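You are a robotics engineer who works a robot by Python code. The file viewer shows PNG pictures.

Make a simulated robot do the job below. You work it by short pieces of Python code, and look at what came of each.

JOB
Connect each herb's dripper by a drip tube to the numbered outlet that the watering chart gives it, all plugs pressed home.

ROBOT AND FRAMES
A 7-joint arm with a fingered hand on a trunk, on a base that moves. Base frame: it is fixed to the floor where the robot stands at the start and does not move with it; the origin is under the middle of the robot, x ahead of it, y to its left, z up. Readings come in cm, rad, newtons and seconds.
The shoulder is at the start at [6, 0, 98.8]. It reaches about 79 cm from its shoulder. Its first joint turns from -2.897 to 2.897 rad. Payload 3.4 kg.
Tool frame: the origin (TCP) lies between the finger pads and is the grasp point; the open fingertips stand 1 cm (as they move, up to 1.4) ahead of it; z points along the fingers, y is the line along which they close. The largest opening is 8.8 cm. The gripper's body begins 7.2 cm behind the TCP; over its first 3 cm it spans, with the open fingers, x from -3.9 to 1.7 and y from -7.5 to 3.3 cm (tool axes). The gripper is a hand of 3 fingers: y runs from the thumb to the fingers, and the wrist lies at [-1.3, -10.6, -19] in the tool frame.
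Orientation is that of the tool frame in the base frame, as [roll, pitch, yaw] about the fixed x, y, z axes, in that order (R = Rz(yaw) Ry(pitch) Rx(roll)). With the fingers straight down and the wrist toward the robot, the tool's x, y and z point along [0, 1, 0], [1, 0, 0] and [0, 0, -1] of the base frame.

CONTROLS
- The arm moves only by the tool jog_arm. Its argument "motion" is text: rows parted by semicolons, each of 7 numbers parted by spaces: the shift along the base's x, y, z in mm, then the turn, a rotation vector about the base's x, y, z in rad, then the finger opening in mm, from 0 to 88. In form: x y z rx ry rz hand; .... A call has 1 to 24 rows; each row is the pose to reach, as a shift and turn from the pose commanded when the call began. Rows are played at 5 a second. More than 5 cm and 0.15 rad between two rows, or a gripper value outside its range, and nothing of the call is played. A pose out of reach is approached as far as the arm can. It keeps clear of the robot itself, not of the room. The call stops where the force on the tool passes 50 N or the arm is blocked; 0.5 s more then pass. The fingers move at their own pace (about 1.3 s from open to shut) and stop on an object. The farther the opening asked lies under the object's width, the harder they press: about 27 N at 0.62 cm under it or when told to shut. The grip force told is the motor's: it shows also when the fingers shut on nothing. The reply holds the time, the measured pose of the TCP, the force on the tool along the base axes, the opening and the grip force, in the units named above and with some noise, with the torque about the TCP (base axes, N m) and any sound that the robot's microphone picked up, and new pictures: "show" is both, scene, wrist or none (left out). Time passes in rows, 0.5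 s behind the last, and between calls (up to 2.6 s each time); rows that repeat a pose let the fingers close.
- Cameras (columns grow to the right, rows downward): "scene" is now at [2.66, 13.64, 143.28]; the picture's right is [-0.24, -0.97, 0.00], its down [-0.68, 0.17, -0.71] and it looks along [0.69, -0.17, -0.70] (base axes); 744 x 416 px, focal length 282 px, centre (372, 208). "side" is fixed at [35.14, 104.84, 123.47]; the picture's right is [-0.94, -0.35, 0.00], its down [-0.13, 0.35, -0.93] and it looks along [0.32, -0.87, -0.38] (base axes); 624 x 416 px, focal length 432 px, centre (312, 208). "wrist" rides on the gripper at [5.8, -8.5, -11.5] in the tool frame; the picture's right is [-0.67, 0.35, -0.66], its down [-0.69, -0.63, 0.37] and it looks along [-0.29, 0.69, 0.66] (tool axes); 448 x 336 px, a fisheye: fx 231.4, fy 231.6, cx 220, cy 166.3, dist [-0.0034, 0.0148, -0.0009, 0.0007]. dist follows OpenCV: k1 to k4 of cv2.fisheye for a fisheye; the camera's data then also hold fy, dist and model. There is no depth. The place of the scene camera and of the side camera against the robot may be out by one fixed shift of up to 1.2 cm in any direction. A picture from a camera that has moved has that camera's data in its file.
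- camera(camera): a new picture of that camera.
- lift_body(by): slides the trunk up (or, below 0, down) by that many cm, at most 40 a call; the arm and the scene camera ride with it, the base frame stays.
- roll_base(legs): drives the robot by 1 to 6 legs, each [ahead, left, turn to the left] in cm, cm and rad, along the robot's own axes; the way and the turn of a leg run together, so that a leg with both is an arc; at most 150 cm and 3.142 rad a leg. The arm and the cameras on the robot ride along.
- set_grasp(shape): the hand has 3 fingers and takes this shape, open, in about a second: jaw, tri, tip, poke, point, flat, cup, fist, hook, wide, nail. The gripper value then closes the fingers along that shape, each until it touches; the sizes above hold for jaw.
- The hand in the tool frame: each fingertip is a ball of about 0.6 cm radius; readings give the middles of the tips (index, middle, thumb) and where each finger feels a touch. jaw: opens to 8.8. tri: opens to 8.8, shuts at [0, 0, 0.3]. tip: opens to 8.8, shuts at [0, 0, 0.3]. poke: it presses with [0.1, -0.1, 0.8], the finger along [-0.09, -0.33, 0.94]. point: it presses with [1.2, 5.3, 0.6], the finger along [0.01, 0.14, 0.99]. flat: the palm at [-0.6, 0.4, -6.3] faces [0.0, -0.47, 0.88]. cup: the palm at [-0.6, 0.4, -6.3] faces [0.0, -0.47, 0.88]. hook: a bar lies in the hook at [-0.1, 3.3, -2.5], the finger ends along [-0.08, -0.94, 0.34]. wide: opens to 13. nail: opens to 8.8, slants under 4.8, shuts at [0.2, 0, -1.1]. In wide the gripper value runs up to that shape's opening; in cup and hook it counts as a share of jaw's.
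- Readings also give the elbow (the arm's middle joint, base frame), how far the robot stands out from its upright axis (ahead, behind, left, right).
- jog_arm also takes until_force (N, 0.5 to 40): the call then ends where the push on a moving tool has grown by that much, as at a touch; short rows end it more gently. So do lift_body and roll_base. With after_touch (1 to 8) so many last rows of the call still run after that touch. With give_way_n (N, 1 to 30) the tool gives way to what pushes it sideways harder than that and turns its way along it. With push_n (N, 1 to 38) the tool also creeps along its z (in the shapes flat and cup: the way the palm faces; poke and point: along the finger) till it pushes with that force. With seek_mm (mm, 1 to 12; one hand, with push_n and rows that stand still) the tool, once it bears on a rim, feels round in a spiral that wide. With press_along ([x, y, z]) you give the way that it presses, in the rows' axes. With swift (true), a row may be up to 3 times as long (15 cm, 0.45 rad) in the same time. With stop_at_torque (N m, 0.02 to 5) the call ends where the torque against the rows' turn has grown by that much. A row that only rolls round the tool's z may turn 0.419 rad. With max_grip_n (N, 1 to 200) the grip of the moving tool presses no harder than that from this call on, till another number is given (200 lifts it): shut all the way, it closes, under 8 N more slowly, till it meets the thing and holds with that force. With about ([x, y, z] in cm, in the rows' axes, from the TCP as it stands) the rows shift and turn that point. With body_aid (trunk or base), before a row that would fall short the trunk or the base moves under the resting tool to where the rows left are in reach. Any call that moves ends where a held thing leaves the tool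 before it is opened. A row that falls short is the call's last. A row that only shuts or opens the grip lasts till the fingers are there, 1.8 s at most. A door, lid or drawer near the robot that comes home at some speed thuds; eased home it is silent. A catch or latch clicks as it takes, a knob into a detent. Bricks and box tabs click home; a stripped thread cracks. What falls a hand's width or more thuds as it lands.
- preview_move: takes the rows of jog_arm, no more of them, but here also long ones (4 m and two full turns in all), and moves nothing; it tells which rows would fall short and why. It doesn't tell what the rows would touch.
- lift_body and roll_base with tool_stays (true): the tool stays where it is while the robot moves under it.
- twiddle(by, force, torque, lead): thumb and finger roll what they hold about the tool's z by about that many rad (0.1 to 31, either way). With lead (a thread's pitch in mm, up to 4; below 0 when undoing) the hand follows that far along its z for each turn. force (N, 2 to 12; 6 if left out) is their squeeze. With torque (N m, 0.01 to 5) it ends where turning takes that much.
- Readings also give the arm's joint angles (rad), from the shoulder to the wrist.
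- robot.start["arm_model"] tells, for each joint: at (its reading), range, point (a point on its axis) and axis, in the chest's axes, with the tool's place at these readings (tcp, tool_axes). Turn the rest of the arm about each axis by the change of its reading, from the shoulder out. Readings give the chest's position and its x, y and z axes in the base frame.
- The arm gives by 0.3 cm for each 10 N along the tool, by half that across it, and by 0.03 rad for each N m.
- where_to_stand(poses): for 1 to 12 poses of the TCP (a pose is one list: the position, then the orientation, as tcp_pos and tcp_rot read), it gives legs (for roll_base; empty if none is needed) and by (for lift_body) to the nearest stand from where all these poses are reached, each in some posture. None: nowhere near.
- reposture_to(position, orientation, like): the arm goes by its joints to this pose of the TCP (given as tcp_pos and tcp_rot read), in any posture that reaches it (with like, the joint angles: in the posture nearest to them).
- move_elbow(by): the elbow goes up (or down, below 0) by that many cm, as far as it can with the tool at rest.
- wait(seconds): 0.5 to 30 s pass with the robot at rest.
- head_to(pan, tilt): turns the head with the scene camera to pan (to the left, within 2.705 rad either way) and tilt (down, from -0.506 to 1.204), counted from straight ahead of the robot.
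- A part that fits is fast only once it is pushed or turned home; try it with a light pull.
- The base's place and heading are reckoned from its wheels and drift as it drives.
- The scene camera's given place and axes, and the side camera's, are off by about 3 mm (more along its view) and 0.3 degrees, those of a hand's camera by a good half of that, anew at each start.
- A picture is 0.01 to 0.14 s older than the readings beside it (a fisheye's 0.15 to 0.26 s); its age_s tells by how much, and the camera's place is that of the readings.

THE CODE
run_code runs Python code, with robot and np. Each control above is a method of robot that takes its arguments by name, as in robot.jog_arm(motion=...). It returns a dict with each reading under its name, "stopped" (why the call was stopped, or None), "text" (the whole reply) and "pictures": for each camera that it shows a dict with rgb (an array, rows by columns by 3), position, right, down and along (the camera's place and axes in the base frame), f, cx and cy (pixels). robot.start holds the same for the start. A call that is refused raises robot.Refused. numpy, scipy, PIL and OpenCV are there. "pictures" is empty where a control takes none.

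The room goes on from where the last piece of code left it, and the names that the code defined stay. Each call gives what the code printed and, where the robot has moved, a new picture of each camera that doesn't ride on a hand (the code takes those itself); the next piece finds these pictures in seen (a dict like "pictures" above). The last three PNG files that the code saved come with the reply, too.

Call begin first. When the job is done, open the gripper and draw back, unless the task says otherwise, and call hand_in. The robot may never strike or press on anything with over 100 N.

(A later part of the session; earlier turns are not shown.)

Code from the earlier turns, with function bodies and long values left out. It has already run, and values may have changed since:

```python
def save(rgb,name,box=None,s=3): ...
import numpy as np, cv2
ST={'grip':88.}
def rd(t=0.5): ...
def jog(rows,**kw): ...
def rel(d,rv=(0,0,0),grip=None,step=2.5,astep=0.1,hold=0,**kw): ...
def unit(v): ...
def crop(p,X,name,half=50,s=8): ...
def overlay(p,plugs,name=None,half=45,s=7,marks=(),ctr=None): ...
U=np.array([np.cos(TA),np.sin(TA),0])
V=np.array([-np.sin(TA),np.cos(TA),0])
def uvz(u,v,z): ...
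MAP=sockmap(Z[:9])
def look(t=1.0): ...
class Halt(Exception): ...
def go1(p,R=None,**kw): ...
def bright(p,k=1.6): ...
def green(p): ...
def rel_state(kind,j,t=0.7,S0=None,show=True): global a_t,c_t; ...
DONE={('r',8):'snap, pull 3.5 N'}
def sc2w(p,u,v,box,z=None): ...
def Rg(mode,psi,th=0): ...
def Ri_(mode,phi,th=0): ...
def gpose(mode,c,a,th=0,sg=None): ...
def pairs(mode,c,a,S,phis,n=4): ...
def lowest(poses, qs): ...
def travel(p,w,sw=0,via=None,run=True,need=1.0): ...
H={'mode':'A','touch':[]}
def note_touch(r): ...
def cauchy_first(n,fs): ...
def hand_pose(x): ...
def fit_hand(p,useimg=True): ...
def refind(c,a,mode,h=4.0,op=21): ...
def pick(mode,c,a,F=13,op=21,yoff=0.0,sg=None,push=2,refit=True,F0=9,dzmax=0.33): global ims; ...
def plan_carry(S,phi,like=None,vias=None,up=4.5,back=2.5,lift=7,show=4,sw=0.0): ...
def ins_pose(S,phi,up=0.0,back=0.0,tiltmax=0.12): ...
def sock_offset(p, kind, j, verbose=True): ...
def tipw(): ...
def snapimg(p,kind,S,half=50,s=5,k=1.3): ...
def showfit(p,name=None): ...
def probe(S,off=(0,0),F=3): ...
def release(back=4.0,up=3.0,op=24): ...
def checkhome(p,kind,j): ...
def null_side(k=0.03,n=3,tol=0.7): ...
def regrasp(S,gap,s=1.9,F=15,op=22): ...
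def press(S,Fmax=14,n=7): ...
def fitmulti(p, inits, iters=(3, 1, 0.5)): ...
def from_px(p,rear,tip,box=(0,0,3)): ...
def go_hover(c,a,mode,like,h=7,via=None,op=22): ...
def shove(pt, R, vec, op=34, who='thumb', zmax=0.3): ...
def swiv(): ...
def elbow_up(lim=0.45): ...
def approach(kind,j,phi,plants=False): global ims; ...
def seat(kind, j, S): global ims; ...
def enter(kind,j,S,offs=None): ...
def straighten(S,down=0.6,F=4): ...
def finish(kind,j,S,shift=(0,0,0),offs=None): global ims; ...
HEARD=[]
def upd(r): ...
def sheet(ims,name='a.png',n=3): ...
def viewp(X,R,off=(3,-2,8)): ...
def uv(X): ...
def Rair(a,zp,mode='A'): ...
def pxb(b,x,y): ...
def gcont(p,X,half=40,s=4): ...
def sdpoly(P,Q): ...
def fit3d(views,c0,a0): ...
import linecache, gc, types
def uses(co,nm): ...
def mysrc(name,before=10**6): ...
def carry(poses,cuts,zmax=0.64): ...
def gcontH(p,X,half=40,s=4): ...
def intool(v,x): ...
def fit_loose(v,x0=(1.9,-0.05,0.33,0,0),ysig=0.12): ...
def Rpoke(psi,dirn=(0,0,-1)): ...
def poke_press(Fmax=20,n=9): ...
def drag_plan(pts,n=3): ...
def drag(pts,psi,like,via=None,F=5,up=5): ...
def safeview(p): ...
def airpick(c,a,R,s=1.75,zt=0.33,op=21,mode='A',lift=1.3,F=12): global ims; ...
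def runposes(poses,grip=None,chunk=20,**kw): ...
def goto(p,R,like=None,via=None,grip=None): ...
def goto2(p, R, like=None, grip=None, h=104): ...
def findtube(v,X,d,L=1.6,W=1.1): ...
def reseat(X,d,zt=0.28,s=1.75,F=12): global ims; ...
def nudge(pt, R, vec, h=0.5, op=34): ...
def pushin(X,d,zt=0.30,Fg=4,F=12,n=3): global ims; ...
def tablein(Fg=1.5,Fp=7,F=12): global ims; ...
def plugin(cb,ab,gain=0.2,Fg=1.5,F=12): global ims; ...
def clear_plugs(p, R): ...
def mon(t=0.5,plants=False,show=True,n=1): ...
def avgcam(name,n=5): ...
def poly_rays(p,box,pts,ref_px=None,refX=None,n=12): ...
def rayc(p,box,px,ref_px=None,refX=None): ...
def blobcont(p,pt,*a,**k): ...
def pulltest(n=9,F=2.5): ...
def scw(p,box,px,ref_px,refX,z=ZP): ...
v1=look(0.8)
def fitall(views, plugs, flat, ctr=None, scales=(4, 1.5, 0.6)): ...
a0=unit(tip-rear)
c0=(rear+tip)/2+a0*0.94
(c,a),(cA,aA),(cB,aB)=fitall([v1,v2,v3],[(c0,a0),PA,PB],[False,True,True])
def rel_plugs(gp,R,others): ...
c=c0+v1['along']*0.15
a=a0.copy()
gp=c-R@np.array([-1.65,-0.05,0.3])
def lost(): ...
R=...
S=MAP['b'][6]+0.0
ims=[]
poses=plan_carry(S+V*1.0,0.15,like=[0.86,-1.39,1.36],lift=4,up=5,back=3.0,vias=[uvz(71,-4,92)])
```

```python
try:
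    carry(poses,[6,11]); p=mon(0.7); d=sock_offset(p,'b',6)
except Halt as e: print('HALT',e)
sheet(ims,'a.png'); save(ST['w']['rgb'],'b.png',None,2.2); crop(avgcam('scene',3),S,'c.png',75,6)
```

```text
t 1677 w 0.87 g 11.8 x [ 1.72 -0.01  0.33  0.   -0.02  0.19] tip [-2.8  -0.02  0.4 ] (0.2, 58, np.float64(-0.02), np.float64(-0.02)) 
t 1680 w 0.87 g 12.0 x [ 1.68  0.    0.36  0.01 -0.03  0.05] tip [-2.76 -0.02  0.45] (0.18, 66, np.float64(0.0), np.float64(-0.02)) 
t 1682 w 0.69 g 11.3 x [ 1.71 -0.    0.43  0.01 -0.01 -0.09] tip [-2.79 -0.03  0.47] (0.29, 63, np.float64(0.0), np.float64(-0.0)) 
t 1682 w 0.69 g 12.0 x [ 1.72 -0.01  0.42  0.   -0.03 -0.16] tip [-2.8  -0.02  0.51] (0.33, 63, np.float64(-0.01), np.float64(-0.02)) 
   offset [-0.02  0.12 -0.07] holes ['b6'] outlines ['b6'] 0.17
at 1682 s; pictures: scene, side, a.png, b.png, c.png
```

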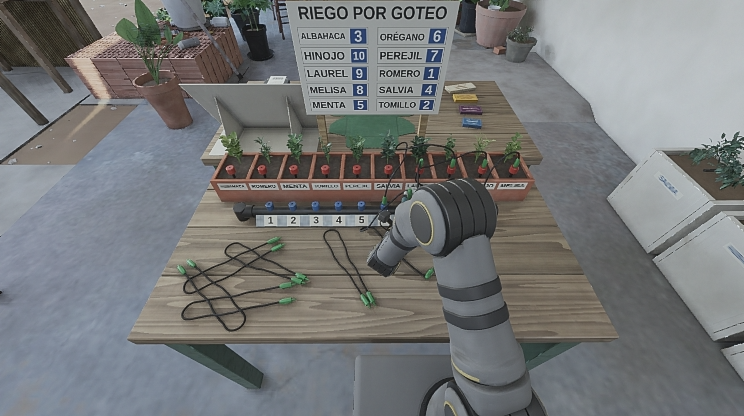

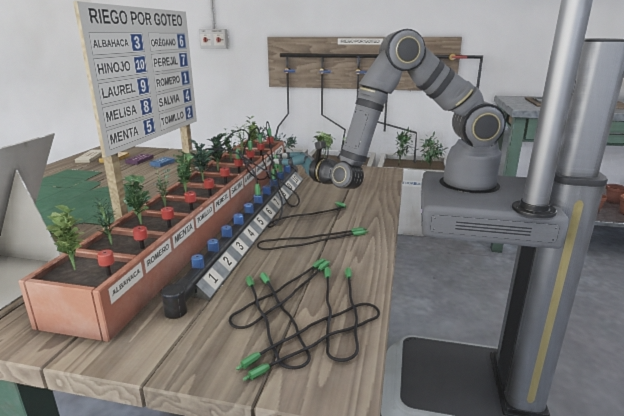

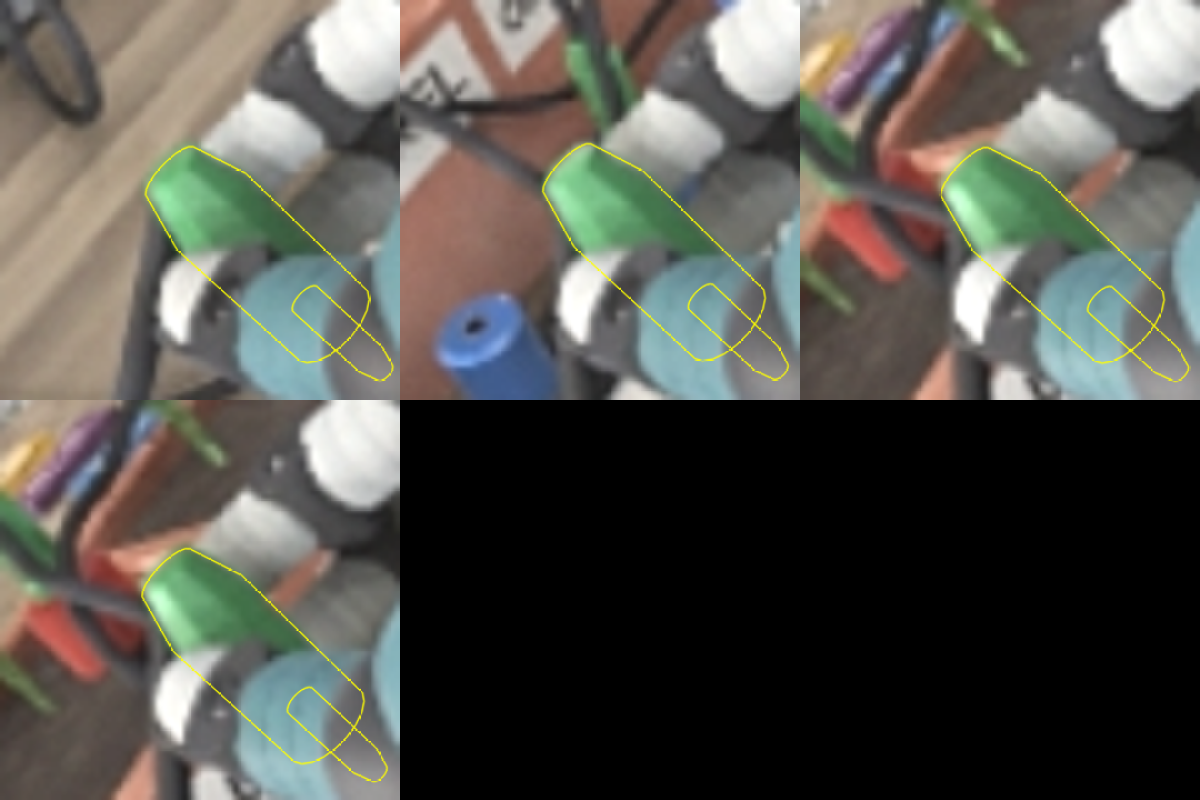

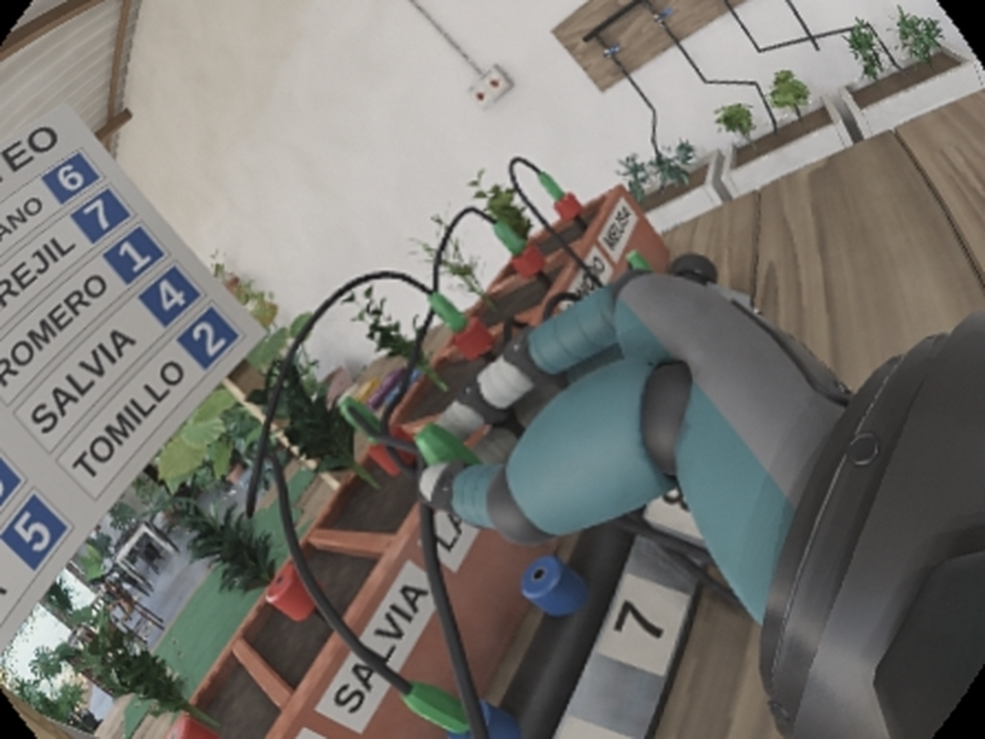

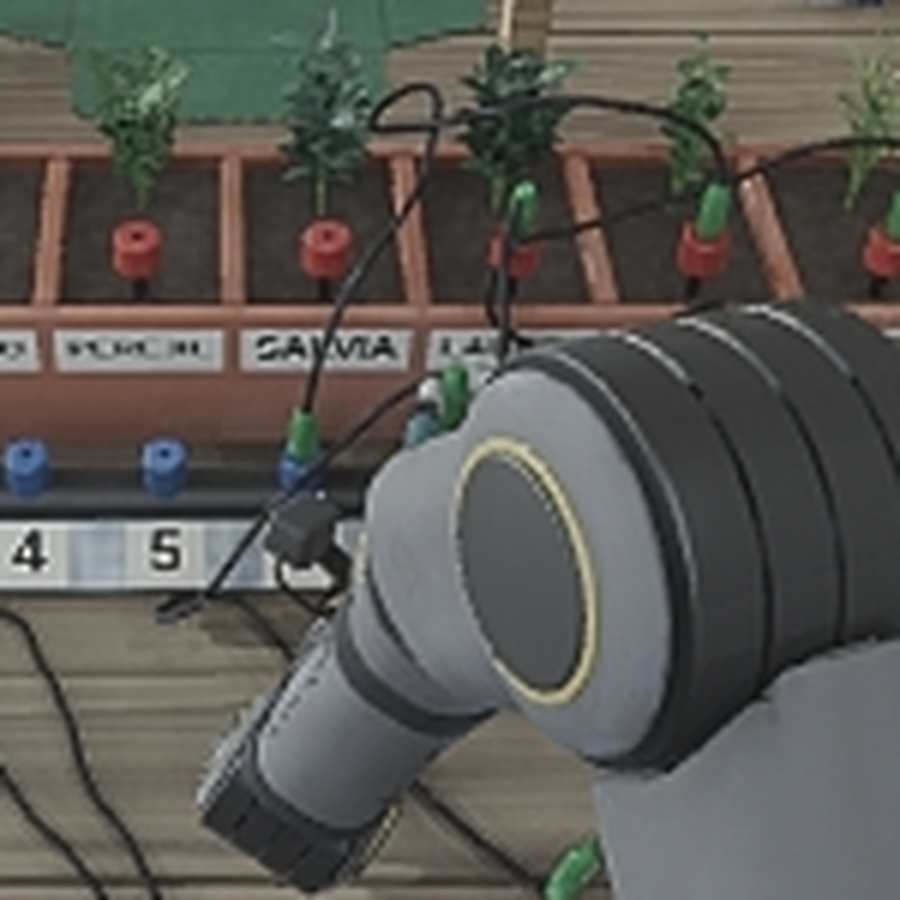

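```python
ims=[]
try:
    S=MAP['b'][6]+d
    tp,R=ins_pose(S+V*1.0,0.15,2.2,1.0); go1(tp,R,step=1.2)
    S=approach('b',6,0.15)
except Halt as e: print('HALT',e)
sheet(ims,'a.png'); crop(avgcam('side',3),S,'c.png',20,20); crop(ST['w'],S,'b.png',90,4.5)
```

```text
t 1685 w 0.69 g 12.1 x [ 1.68 -0.    0.43  0.02 -0.05 -0.01] tip [-2.76 -0.05  0.56] (0.23, 60, np.float64(0.0), np.float64(0.0)) 
   offset [-0.09  0.23 -0.12] holes [] outlines ['b5', 'b6', 'b7', 'r5'] 0.46
t 1687 w 0.69 g 12.1 x [ 1.68 -0.    0.41  0.02 -0.02  0.17] tip [-2.75 -0.06  0.46] (0.19, 57, np.float64(-0.0), np.float64(0.01)) 
   offset [-0.06  0.26  0.01] holes [] outlines ['b5', 'b6', 'b7', 'r5'] 0.42
tip-S [0.02 0.08 0.8 ] plug axis [-0.03  0.   -1.  ] F [0.08, -0.5, 0.34]
at 1687 s; pictures: scene, side, a.png, c.png, b.png
```

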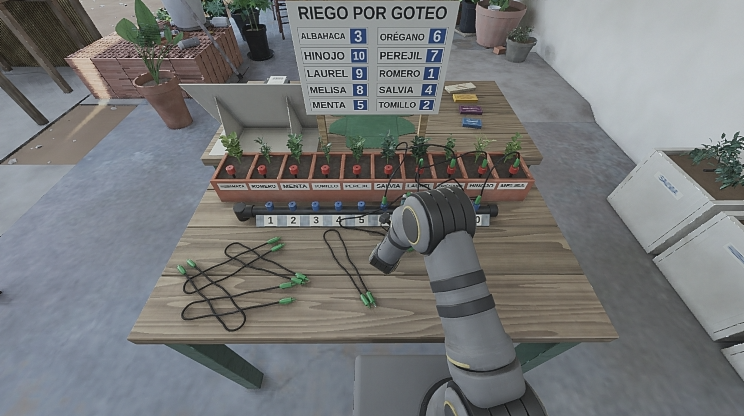

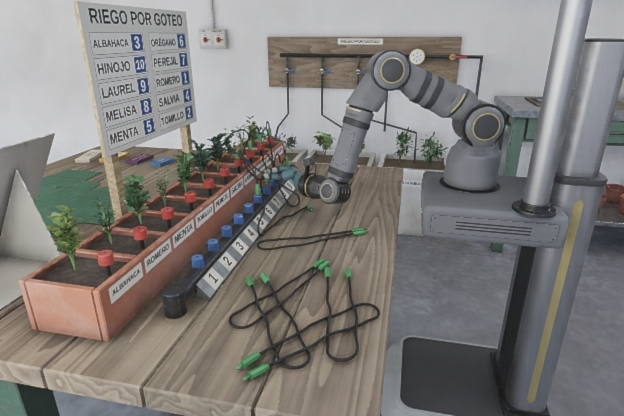

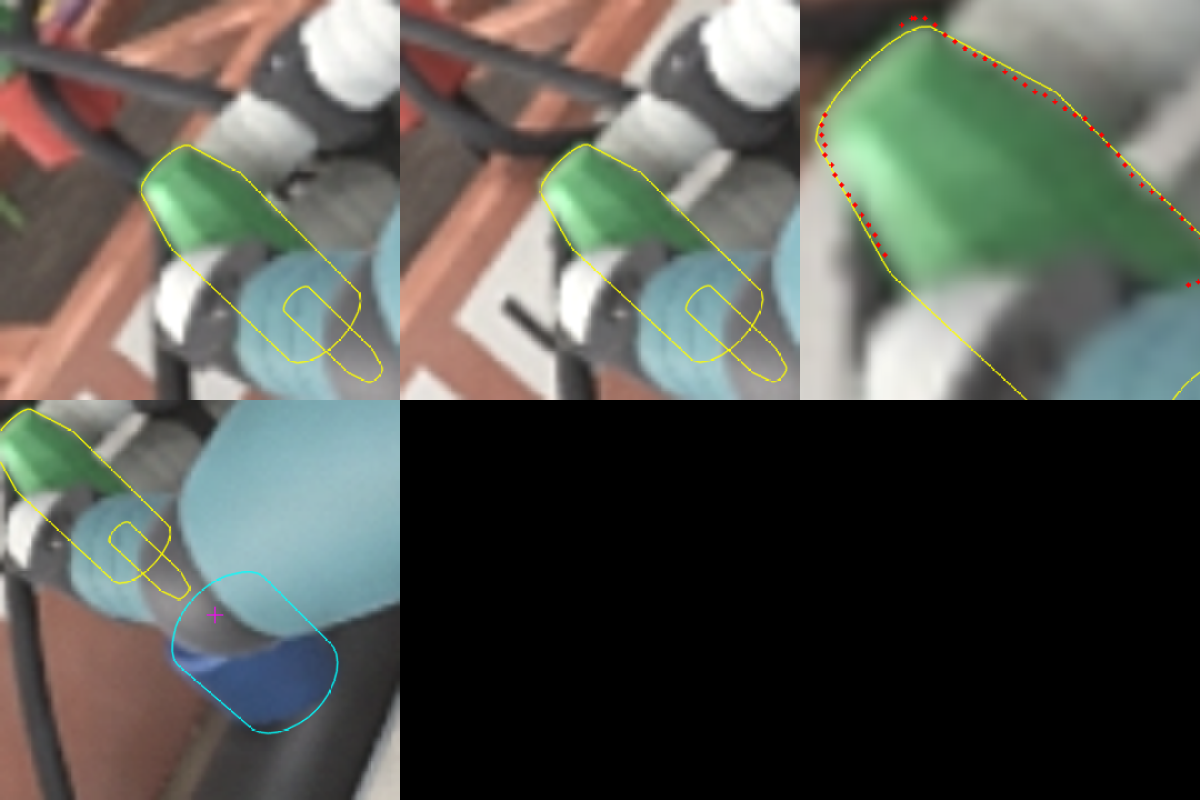

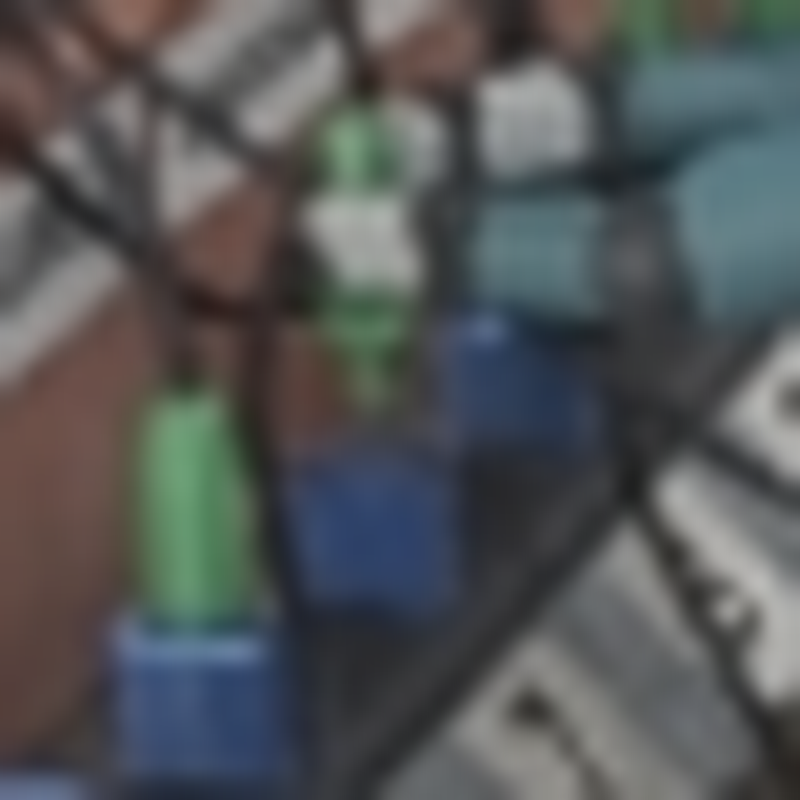

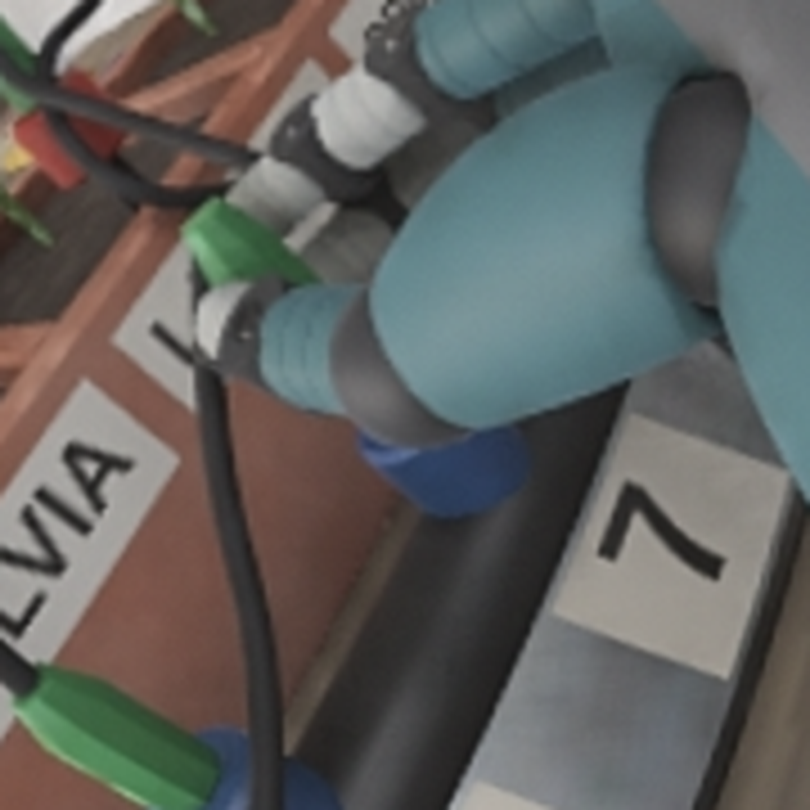

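```python
try: finish('b',6,S,shift=-U*0.03)
except Halt as e: print('HALT',e)
print(DONE.get(('b',6)),HEARD[-2:])
```

```text
probe off [0. 0.] -> tip-S [ 0.08 -0.02 -0.21] F [0.29, -0.45, 2.18] w 0.69 stopped  
t 1692 w 0.69 g 11.9 x [1.65 0.01 0.41 0.03 0.   0.26] tip [-2.73 -0.07  0.4 ] (0.18, 58, np.float64(0.0), np.float64(0.02)) 
probe off [ 0.2  -0.08] -> tip-S [ 0.23 -0.03 -0.35] F [-0.41, -0.91, 1.44] w 0.69 stopped  
  straighten by [-0.36  0.04]
t 1698 w 0.68 g 12.5 x [ 1.67  0.03  0.38  0.01 -0.    0.26] tip [-2.75 -0.01  0.39] (0.18, 60, np.float64(0.02), np.float64(0.0)) 
  tip-S [-0.02 -0.14 -0.51] axis [-0.03 -0.01 -1.  ] [1.86, -0.94, 4.31]
  side force [ 1.76 -2.1   4.7 ]
  press [ 1.34 -2.29  7.11] depth 0.51 0.61 [] 
  press [ 1.1  -2.12  9.34] depth 0.77 0.61 [] 
  press [ 0.72 -1.73  9.95] depth 0.84 0.62 [] 
  press [ 0.43 -1.45 11.8 ] depth 1.04 0.62 [] 
  press [ 0.82 -1.14 13.61] depth 1.21 0.62 [] 
  press [ 0.6  -1.37 17.1 ] depth 1.37 0.62 [] 
gap of b 6 = 0.12
HALT gap 0.12
None [(1520.6, 'pop'), (1598.9, 'snap')]
at 1714 s; pictures: scene, side, a.png
```

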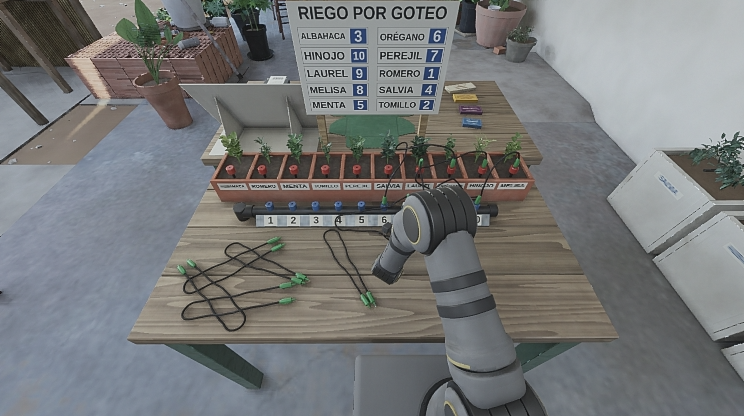

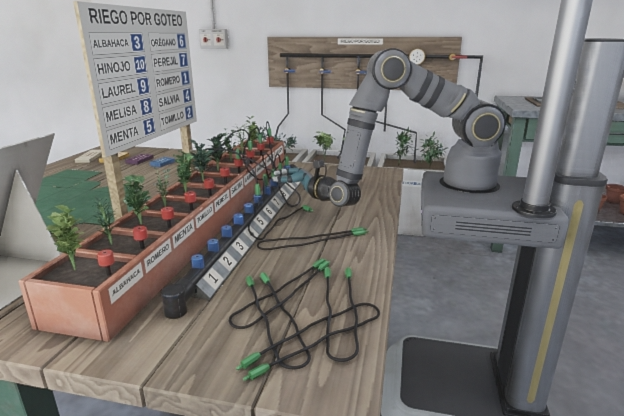

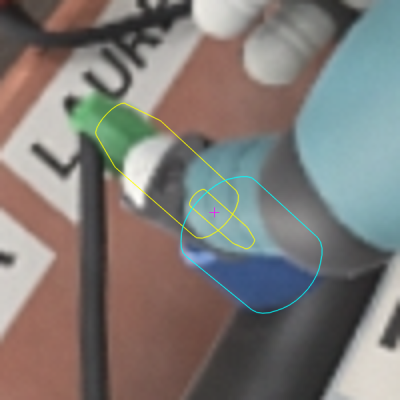

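```python
rel([0,0,3.2],step=1.0); p=look(0.8); im=checkhome(p,'b',6); sheet([im],'a.png',n=1)
crop(p,S+[0,0,1],'b.png',45,9); crop(avgcam('side',3),S,'c.png',20,20)
```

```text
gap of b 6 = 0.11
at 1716 s; pictures: scene, side, a.png, b.png, c.png
```

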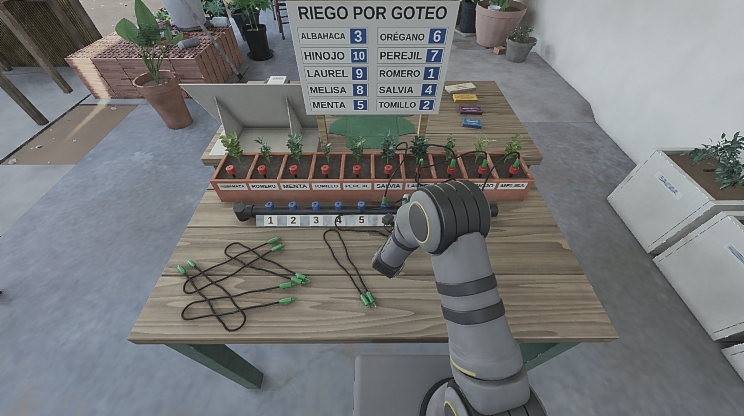

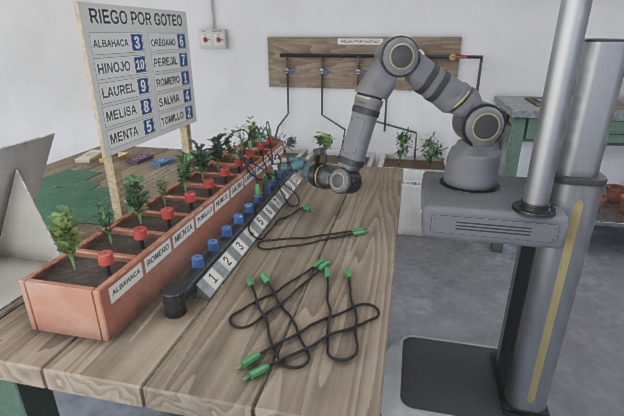

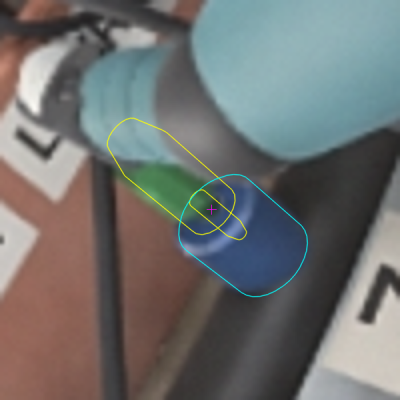

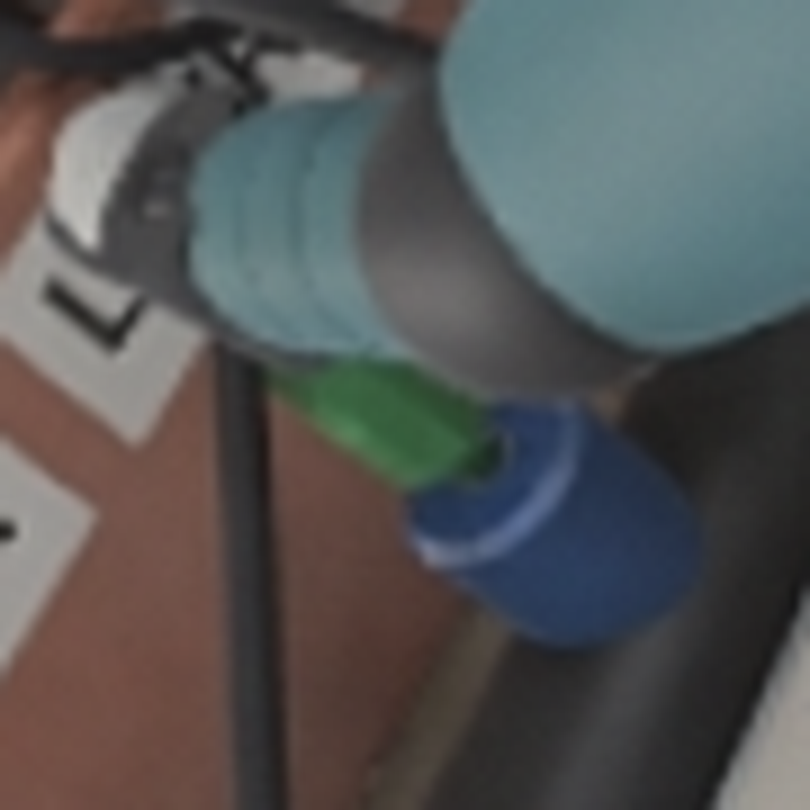

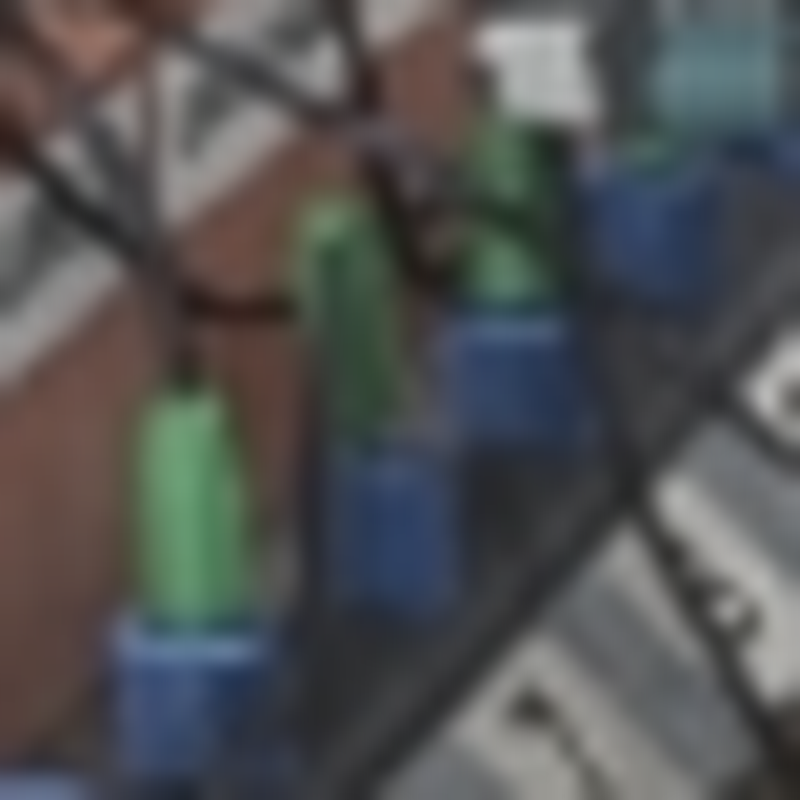

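```python
S=MAP['b'][6]+sock_offset(p,'b',6); S=0.5*(S+H['S']); lean=U*0.28+V*0.05
try:
    R=ST['R']; h=unit(R[:,2]*[1,1,0]); tp=S+[0,0,0.45+1.8]-R@np.array([0,-0.15,0.22]); go1(tp-h*2.2+lean,R,step=1.0)
    regrasp(S+lean,0.45,s=1.8,F=17); ims=[]; p=mon(0.5)
    mid=ST['p']+ST['R']@np.array([0,H['x'][1],H['x'][2]]); print('mid-S',uv(mid)-uv(S))
    rel(-lean,step=0.1); p=mon(0.5); mid=ST['p']+ST['R']@np.array([0,H['x'][1],H['x'][2]]); print('mid-S',uv(mid)-uv(S),ST['r']['mean force'])
    crop(avgcam('side',3),S,'b.png',20,20)
    press(S,Fmax=15)
except Halt as e: print('HALT',e)
sheet(ims,'a.png'); crop(avgcam('side',3),S,'c.png',20,20); print(H['snap'])
```

```text
offset [-0.03  0.16 -0.11] holes ['b6'] outlines ['b6'] 0.27
regrasp 0.42 [[0.52, 0.57, 0.37], [-1.1, 0.6, 0.32], [-0.12, -0.64, 0.31]] [-1.04, -0.48, 0.15] 
  side force [-0.33 -0.24  0.91]
t 1726 w 0.41 g 17.0 x [1.61 0.02 0.39 0.02 0.07 0.09] tip [-2.68 -0.03  0.21] (0.2, 60, np.float64(-0.0), np.float64(-0.01)) 
mid-S [ 0.42 -0.16  2.04]
t 1727 w 0.39 g 16.9 x [1.59 0.   0.36 0.03 0.03 0.17] tip [-2.67 -0.08  0.27] (0.18, 60, np.float64(-0.01), np.float64(0.02)) 
mid-S [ 0.19 -0.18  2.12] [1.7, 0.16, 1.92]
  press [ 1.82 -0.3   5.66] depth 0.57 0.39 [] 
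  press [ 1.23 -0.53  8.13] depth 0.67 0.39 [] 
  press [ 0.98 -0.56  9.18] depth 0.74 0.39 [] 
  press [ 0.56 -0.66 11.77] depth 0.90 0.39 [] 
  press [ 0.51 -0.47 13.33] depth 1.11 0.4 [] 
  press [-0.89  0.06 15.49] depth 1.17 0.43 [] 
False
at 1735 s; pictures: scene, side, b.png, a.png, c.png
```

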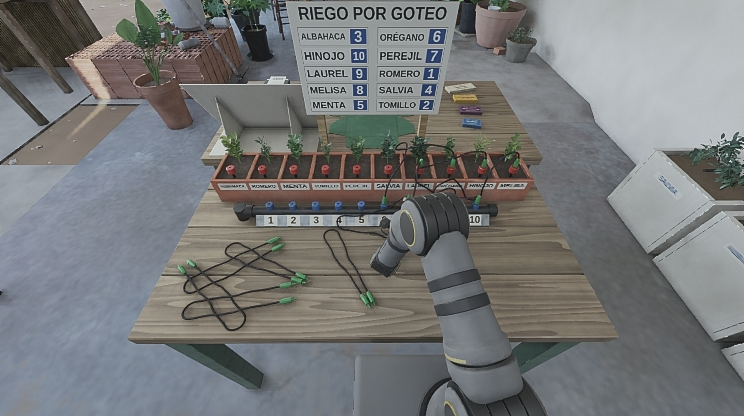

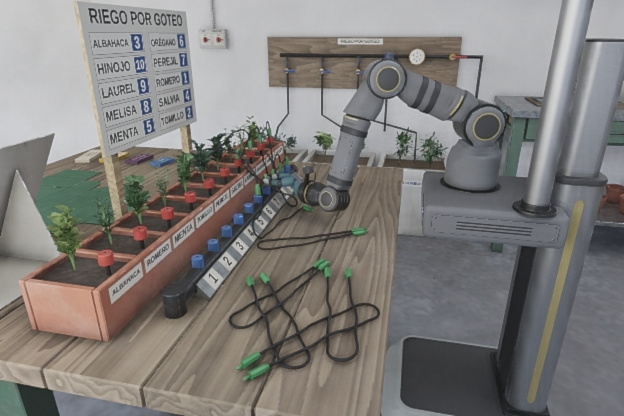

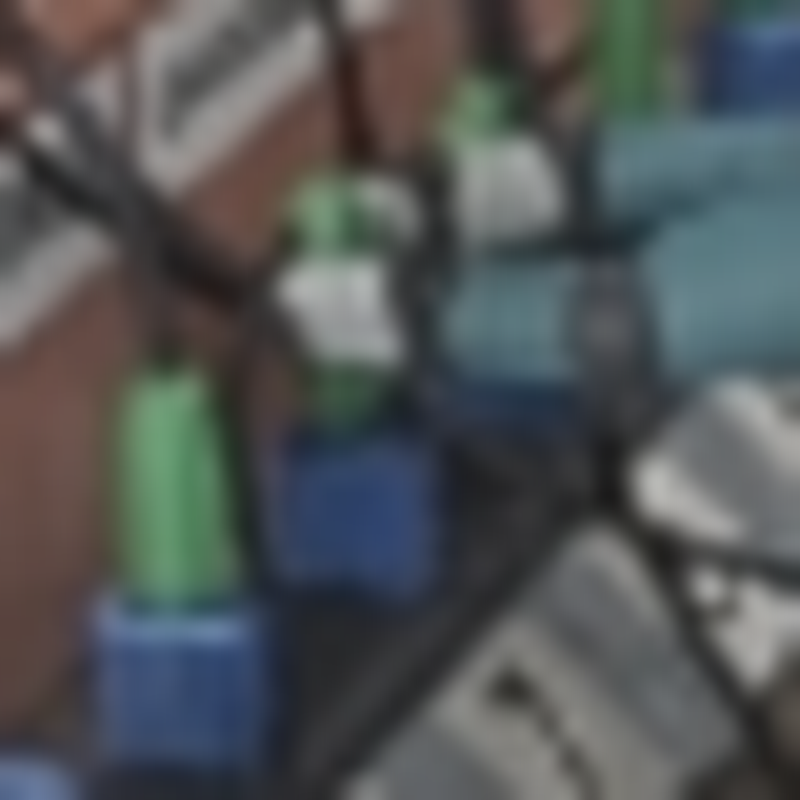

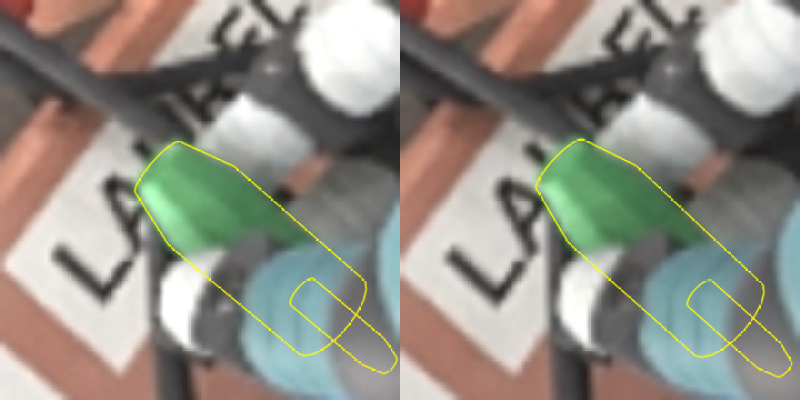

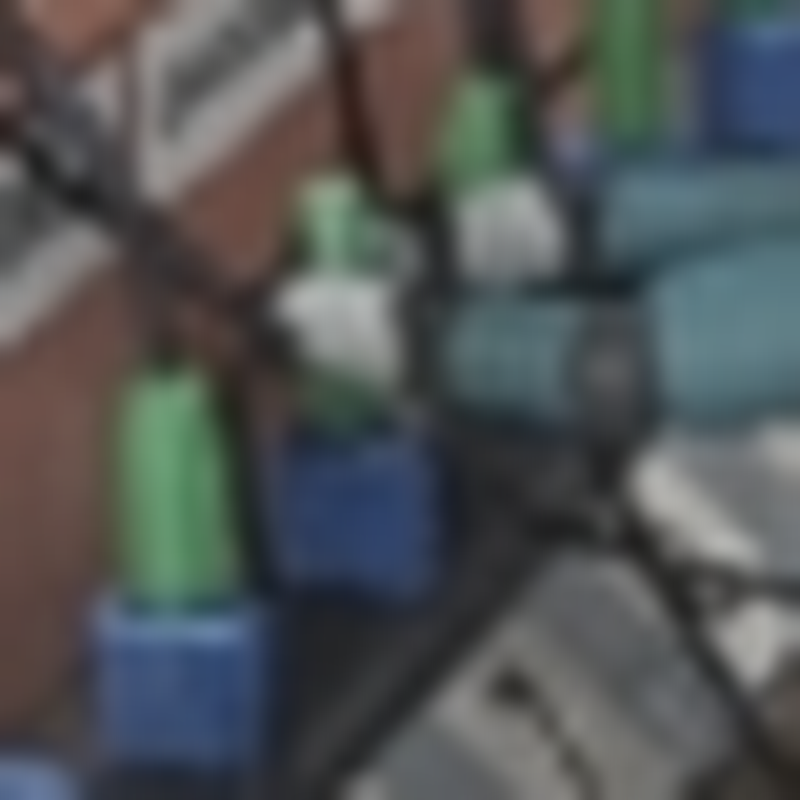

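```python
r=rd(0.7); print(r['mean force'],r['moment'],r['touch'],r['fingertips'])
p=mon(0.5); print(uv(ST['p'])-uv(S), 'axis',uv(ST['R']@H['a']))
sheet([showfit(p)],'a.png',n=1)
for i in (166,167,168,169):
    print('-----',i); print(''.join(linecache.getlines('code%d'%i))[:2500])
```

```text
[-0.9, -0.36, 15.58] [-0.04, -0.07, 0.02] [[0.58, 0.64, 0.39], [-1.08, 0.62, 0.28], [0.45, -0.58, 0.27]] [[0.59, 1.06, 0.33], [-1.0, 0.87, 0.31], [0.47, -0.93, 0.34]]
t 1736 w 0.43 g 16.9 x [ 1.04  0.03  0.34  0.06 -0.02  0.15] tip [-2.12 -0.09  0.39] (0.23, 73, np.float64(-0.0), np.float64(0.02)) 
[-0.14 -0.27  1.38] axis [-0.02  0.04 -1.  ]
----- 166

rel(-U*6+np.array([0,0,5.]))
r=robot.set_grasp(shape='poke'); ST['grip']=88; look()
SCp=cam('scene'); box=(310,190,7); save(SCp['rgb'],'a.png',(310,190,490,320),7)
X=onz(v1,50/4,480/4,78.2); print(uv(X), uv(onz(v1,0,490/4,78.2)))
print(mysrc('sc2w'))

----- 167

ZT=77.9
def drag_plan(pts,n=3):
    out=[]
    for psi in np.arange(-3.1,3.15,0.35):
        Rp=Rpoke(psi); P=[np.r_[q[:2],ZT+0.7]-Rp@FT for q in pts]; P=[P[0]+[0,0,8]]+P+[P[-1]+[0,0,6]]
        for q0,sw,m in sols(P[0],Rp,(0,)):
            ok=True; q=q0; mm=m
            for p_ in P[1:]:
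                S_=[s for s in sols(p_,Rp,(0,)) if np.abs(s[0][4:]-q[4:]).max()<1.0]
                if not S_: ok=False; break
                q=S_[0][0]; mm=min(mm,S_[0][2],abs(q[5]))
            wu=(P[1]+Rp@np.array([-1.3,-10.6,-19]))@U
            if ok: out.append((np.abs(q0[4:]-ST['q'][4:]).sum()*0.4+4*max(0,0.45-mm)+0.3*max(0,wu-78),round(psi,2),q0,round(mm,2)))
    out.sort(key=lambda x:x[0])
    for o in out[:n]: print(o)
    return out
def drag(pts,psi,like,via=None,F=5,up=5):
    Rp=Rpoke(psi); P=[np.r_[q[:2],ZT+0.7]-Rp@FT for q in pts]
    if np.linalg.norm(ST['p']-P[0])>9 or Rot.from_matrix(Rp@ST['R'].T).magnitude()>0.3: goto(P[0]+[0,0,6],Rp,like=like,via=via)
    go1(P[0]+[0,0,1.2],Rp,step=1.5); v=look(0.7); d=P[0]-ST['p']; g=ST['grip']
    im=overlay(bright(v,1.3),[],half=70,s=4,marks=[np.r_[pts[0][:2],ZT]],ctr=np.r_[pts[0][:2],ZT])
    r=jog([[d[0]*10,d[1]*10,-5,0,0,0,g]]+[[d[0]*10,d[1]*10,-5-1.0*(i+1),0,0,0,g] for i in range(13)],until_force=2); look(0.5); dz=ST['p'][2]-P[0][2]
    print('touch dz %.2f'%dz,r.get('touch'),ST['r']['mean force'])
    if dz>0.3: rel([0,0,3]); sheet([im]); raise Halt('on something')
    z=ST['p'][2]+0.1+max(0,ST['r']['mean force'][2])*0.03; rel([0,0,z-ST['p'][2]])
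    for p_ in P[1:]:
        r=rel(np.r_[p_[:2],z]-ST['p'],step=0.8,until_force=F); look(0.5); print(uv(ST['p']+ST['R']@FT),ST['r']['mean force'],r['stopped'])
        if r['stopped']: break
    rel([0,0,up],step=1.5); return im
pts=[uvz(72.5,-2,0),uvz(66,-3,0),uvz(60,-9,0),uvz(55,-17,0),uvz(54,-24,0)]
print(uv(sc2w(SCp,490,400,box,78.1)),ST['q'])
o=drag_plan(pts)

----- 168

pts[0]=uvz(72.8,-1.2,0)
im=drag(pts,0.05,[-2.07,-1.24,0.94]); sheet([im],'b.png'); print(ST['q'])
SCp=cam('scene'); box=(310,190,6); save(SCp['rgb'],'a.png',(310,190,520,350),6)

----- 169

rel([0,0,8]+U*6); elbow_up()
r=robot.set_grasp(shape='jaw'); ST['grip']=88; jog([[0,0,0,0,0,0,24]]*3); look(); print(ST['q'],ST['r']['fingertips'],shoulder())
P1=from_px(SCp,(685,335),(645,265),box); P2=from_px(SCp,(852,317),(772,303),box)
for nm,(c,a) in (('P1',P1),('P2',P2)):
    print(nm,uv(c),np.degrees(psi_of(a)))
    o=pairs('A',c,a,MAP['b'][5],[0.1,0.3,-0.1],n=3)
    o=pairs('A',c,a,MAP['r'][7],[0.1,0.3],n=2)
at 1736 s; pictures: scene, side, a.png
```

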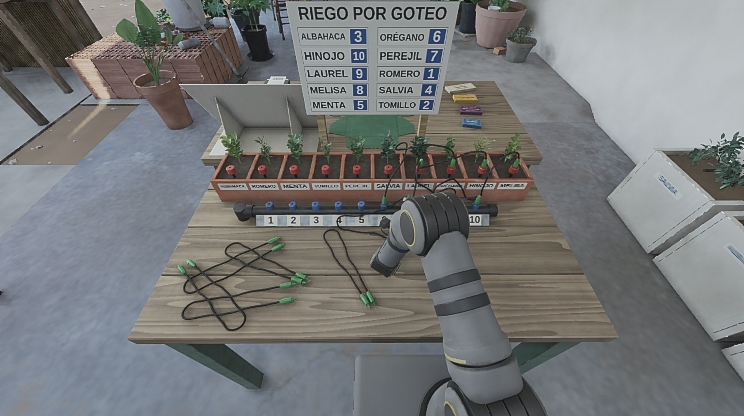

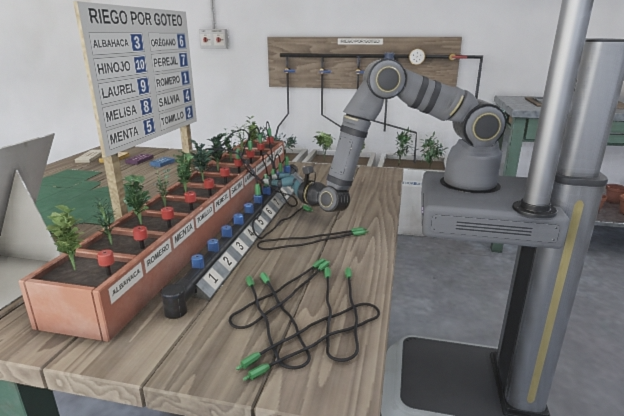

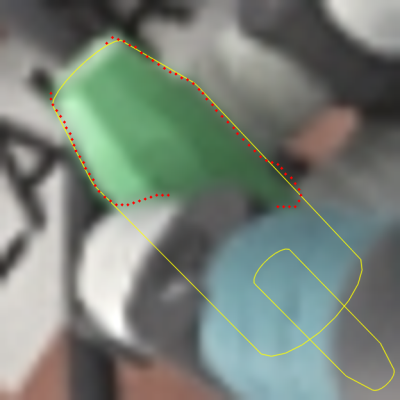

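```python
fz=ST['r']['mean force'][2]; jog([[0,0,fz*0.2,0,0,0,0],[0,0,fz*0.4,0,0,0,0],[0,0,fz*0.4,0,0,0,0]]); jog([[0,0,0,0,0,0,24]]*3)
h=unit(ST['R'][:,2]*[1,1,0]); rel([0,0,0.8]-h*2.8,step=0.8); rel([0,0,5.5]-h*3,step=1.5); v1=look(0.8); crop(v1,S+[0,0,1.5],'a.png',45,9); crop(avgcam('side',3),S,'b.png',20,20)
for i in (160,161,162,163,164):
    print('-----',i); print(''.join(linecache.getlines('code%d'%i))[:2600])
```

```text
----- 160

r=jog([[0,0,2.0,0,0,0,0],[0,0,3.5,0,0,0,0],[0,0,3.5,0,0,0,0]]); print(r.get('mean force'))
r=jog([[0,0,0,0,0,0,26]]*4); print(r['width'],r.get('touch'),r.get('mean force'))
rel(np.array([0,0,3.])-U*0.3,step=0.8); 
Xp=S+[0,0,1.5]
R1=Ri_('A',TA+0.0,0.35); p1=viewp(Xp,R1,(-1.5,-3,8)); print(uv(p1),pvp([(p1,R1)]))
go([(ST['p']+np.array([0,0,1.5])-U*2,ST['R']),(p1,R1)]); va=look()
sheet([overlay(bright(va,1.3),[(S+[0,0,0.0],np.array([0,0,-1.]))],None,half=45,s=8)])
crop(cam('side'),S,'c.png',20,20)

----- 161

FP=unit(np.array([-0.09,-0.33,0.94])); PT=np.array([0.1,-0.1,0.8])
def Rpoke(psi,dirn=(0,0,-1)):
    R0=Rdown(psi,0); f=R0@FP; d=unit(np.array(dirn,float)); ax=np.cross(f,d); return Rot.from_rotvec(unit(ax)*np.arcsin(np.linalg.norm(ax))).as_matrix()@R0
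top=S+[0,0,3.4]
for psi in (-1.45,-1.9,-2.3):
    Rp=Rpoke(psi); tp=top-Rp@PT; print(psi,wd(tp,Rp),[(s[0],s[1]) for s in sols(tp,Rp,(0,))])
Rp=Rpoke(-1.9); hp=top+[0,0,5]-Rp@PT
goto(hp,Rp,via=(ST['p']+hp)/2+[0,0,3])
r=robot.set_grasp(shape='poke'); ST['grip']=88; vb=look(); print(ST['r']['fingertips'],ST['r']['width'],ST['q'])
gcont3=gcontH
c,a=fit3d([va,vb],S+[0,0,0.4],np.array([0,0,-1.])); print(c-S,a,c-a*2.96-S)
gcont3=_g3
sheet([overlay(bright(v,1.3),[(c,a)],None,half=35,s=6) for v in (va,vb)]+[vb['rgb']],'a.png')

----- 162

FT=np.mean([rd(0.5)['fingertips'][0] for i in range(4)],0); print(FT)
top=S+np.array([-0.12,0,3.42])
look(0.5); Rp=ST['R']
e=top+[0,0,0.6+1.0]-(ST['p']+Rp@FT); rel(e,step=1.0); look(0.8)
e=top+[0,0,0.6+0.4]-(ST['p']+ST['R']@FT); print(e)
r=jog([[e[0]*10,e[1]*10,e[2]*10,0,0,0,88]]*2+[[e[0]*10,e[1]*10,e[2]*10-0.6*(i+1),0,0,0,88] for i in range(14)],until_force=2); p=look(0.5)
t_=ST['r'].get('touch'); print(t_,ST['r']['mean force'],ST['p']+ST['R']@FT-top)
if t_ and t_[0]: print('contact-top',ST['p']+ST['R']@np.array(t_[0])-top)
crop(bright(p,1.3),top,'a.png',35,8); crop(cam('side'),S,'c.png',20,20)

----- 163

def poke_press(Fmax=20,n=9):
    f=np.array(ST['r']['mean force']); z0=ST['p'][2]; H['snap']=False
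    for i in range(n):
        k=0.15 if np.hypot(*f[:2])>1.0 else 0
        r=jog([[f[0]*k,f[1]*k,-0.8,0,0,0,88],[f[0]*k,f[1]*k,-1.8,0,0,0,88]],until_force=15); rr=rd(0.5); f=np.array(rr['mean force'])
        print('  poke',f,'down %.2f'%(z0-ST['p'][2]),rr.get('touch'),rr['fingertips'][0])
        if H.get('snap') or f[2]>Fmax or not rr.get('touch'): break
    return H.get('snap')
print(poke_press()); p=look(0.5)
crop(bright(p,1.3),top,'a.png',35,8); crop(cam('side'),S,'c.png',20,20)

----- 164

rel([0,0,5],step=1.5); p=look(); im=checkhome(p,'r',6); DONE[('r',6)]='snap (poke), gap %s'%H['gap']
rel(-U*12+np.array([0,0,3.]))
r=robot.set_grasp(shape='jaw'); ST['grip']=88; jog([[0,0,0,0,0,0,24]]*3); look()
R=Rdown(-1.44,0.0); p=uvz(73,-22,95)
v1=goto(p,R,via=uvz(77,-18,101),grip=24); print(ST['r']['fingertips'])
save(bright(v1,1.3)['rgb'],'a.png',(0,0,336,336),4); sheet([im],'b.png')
at 1743 s; pictures: scene, side, a.png, b.png
```

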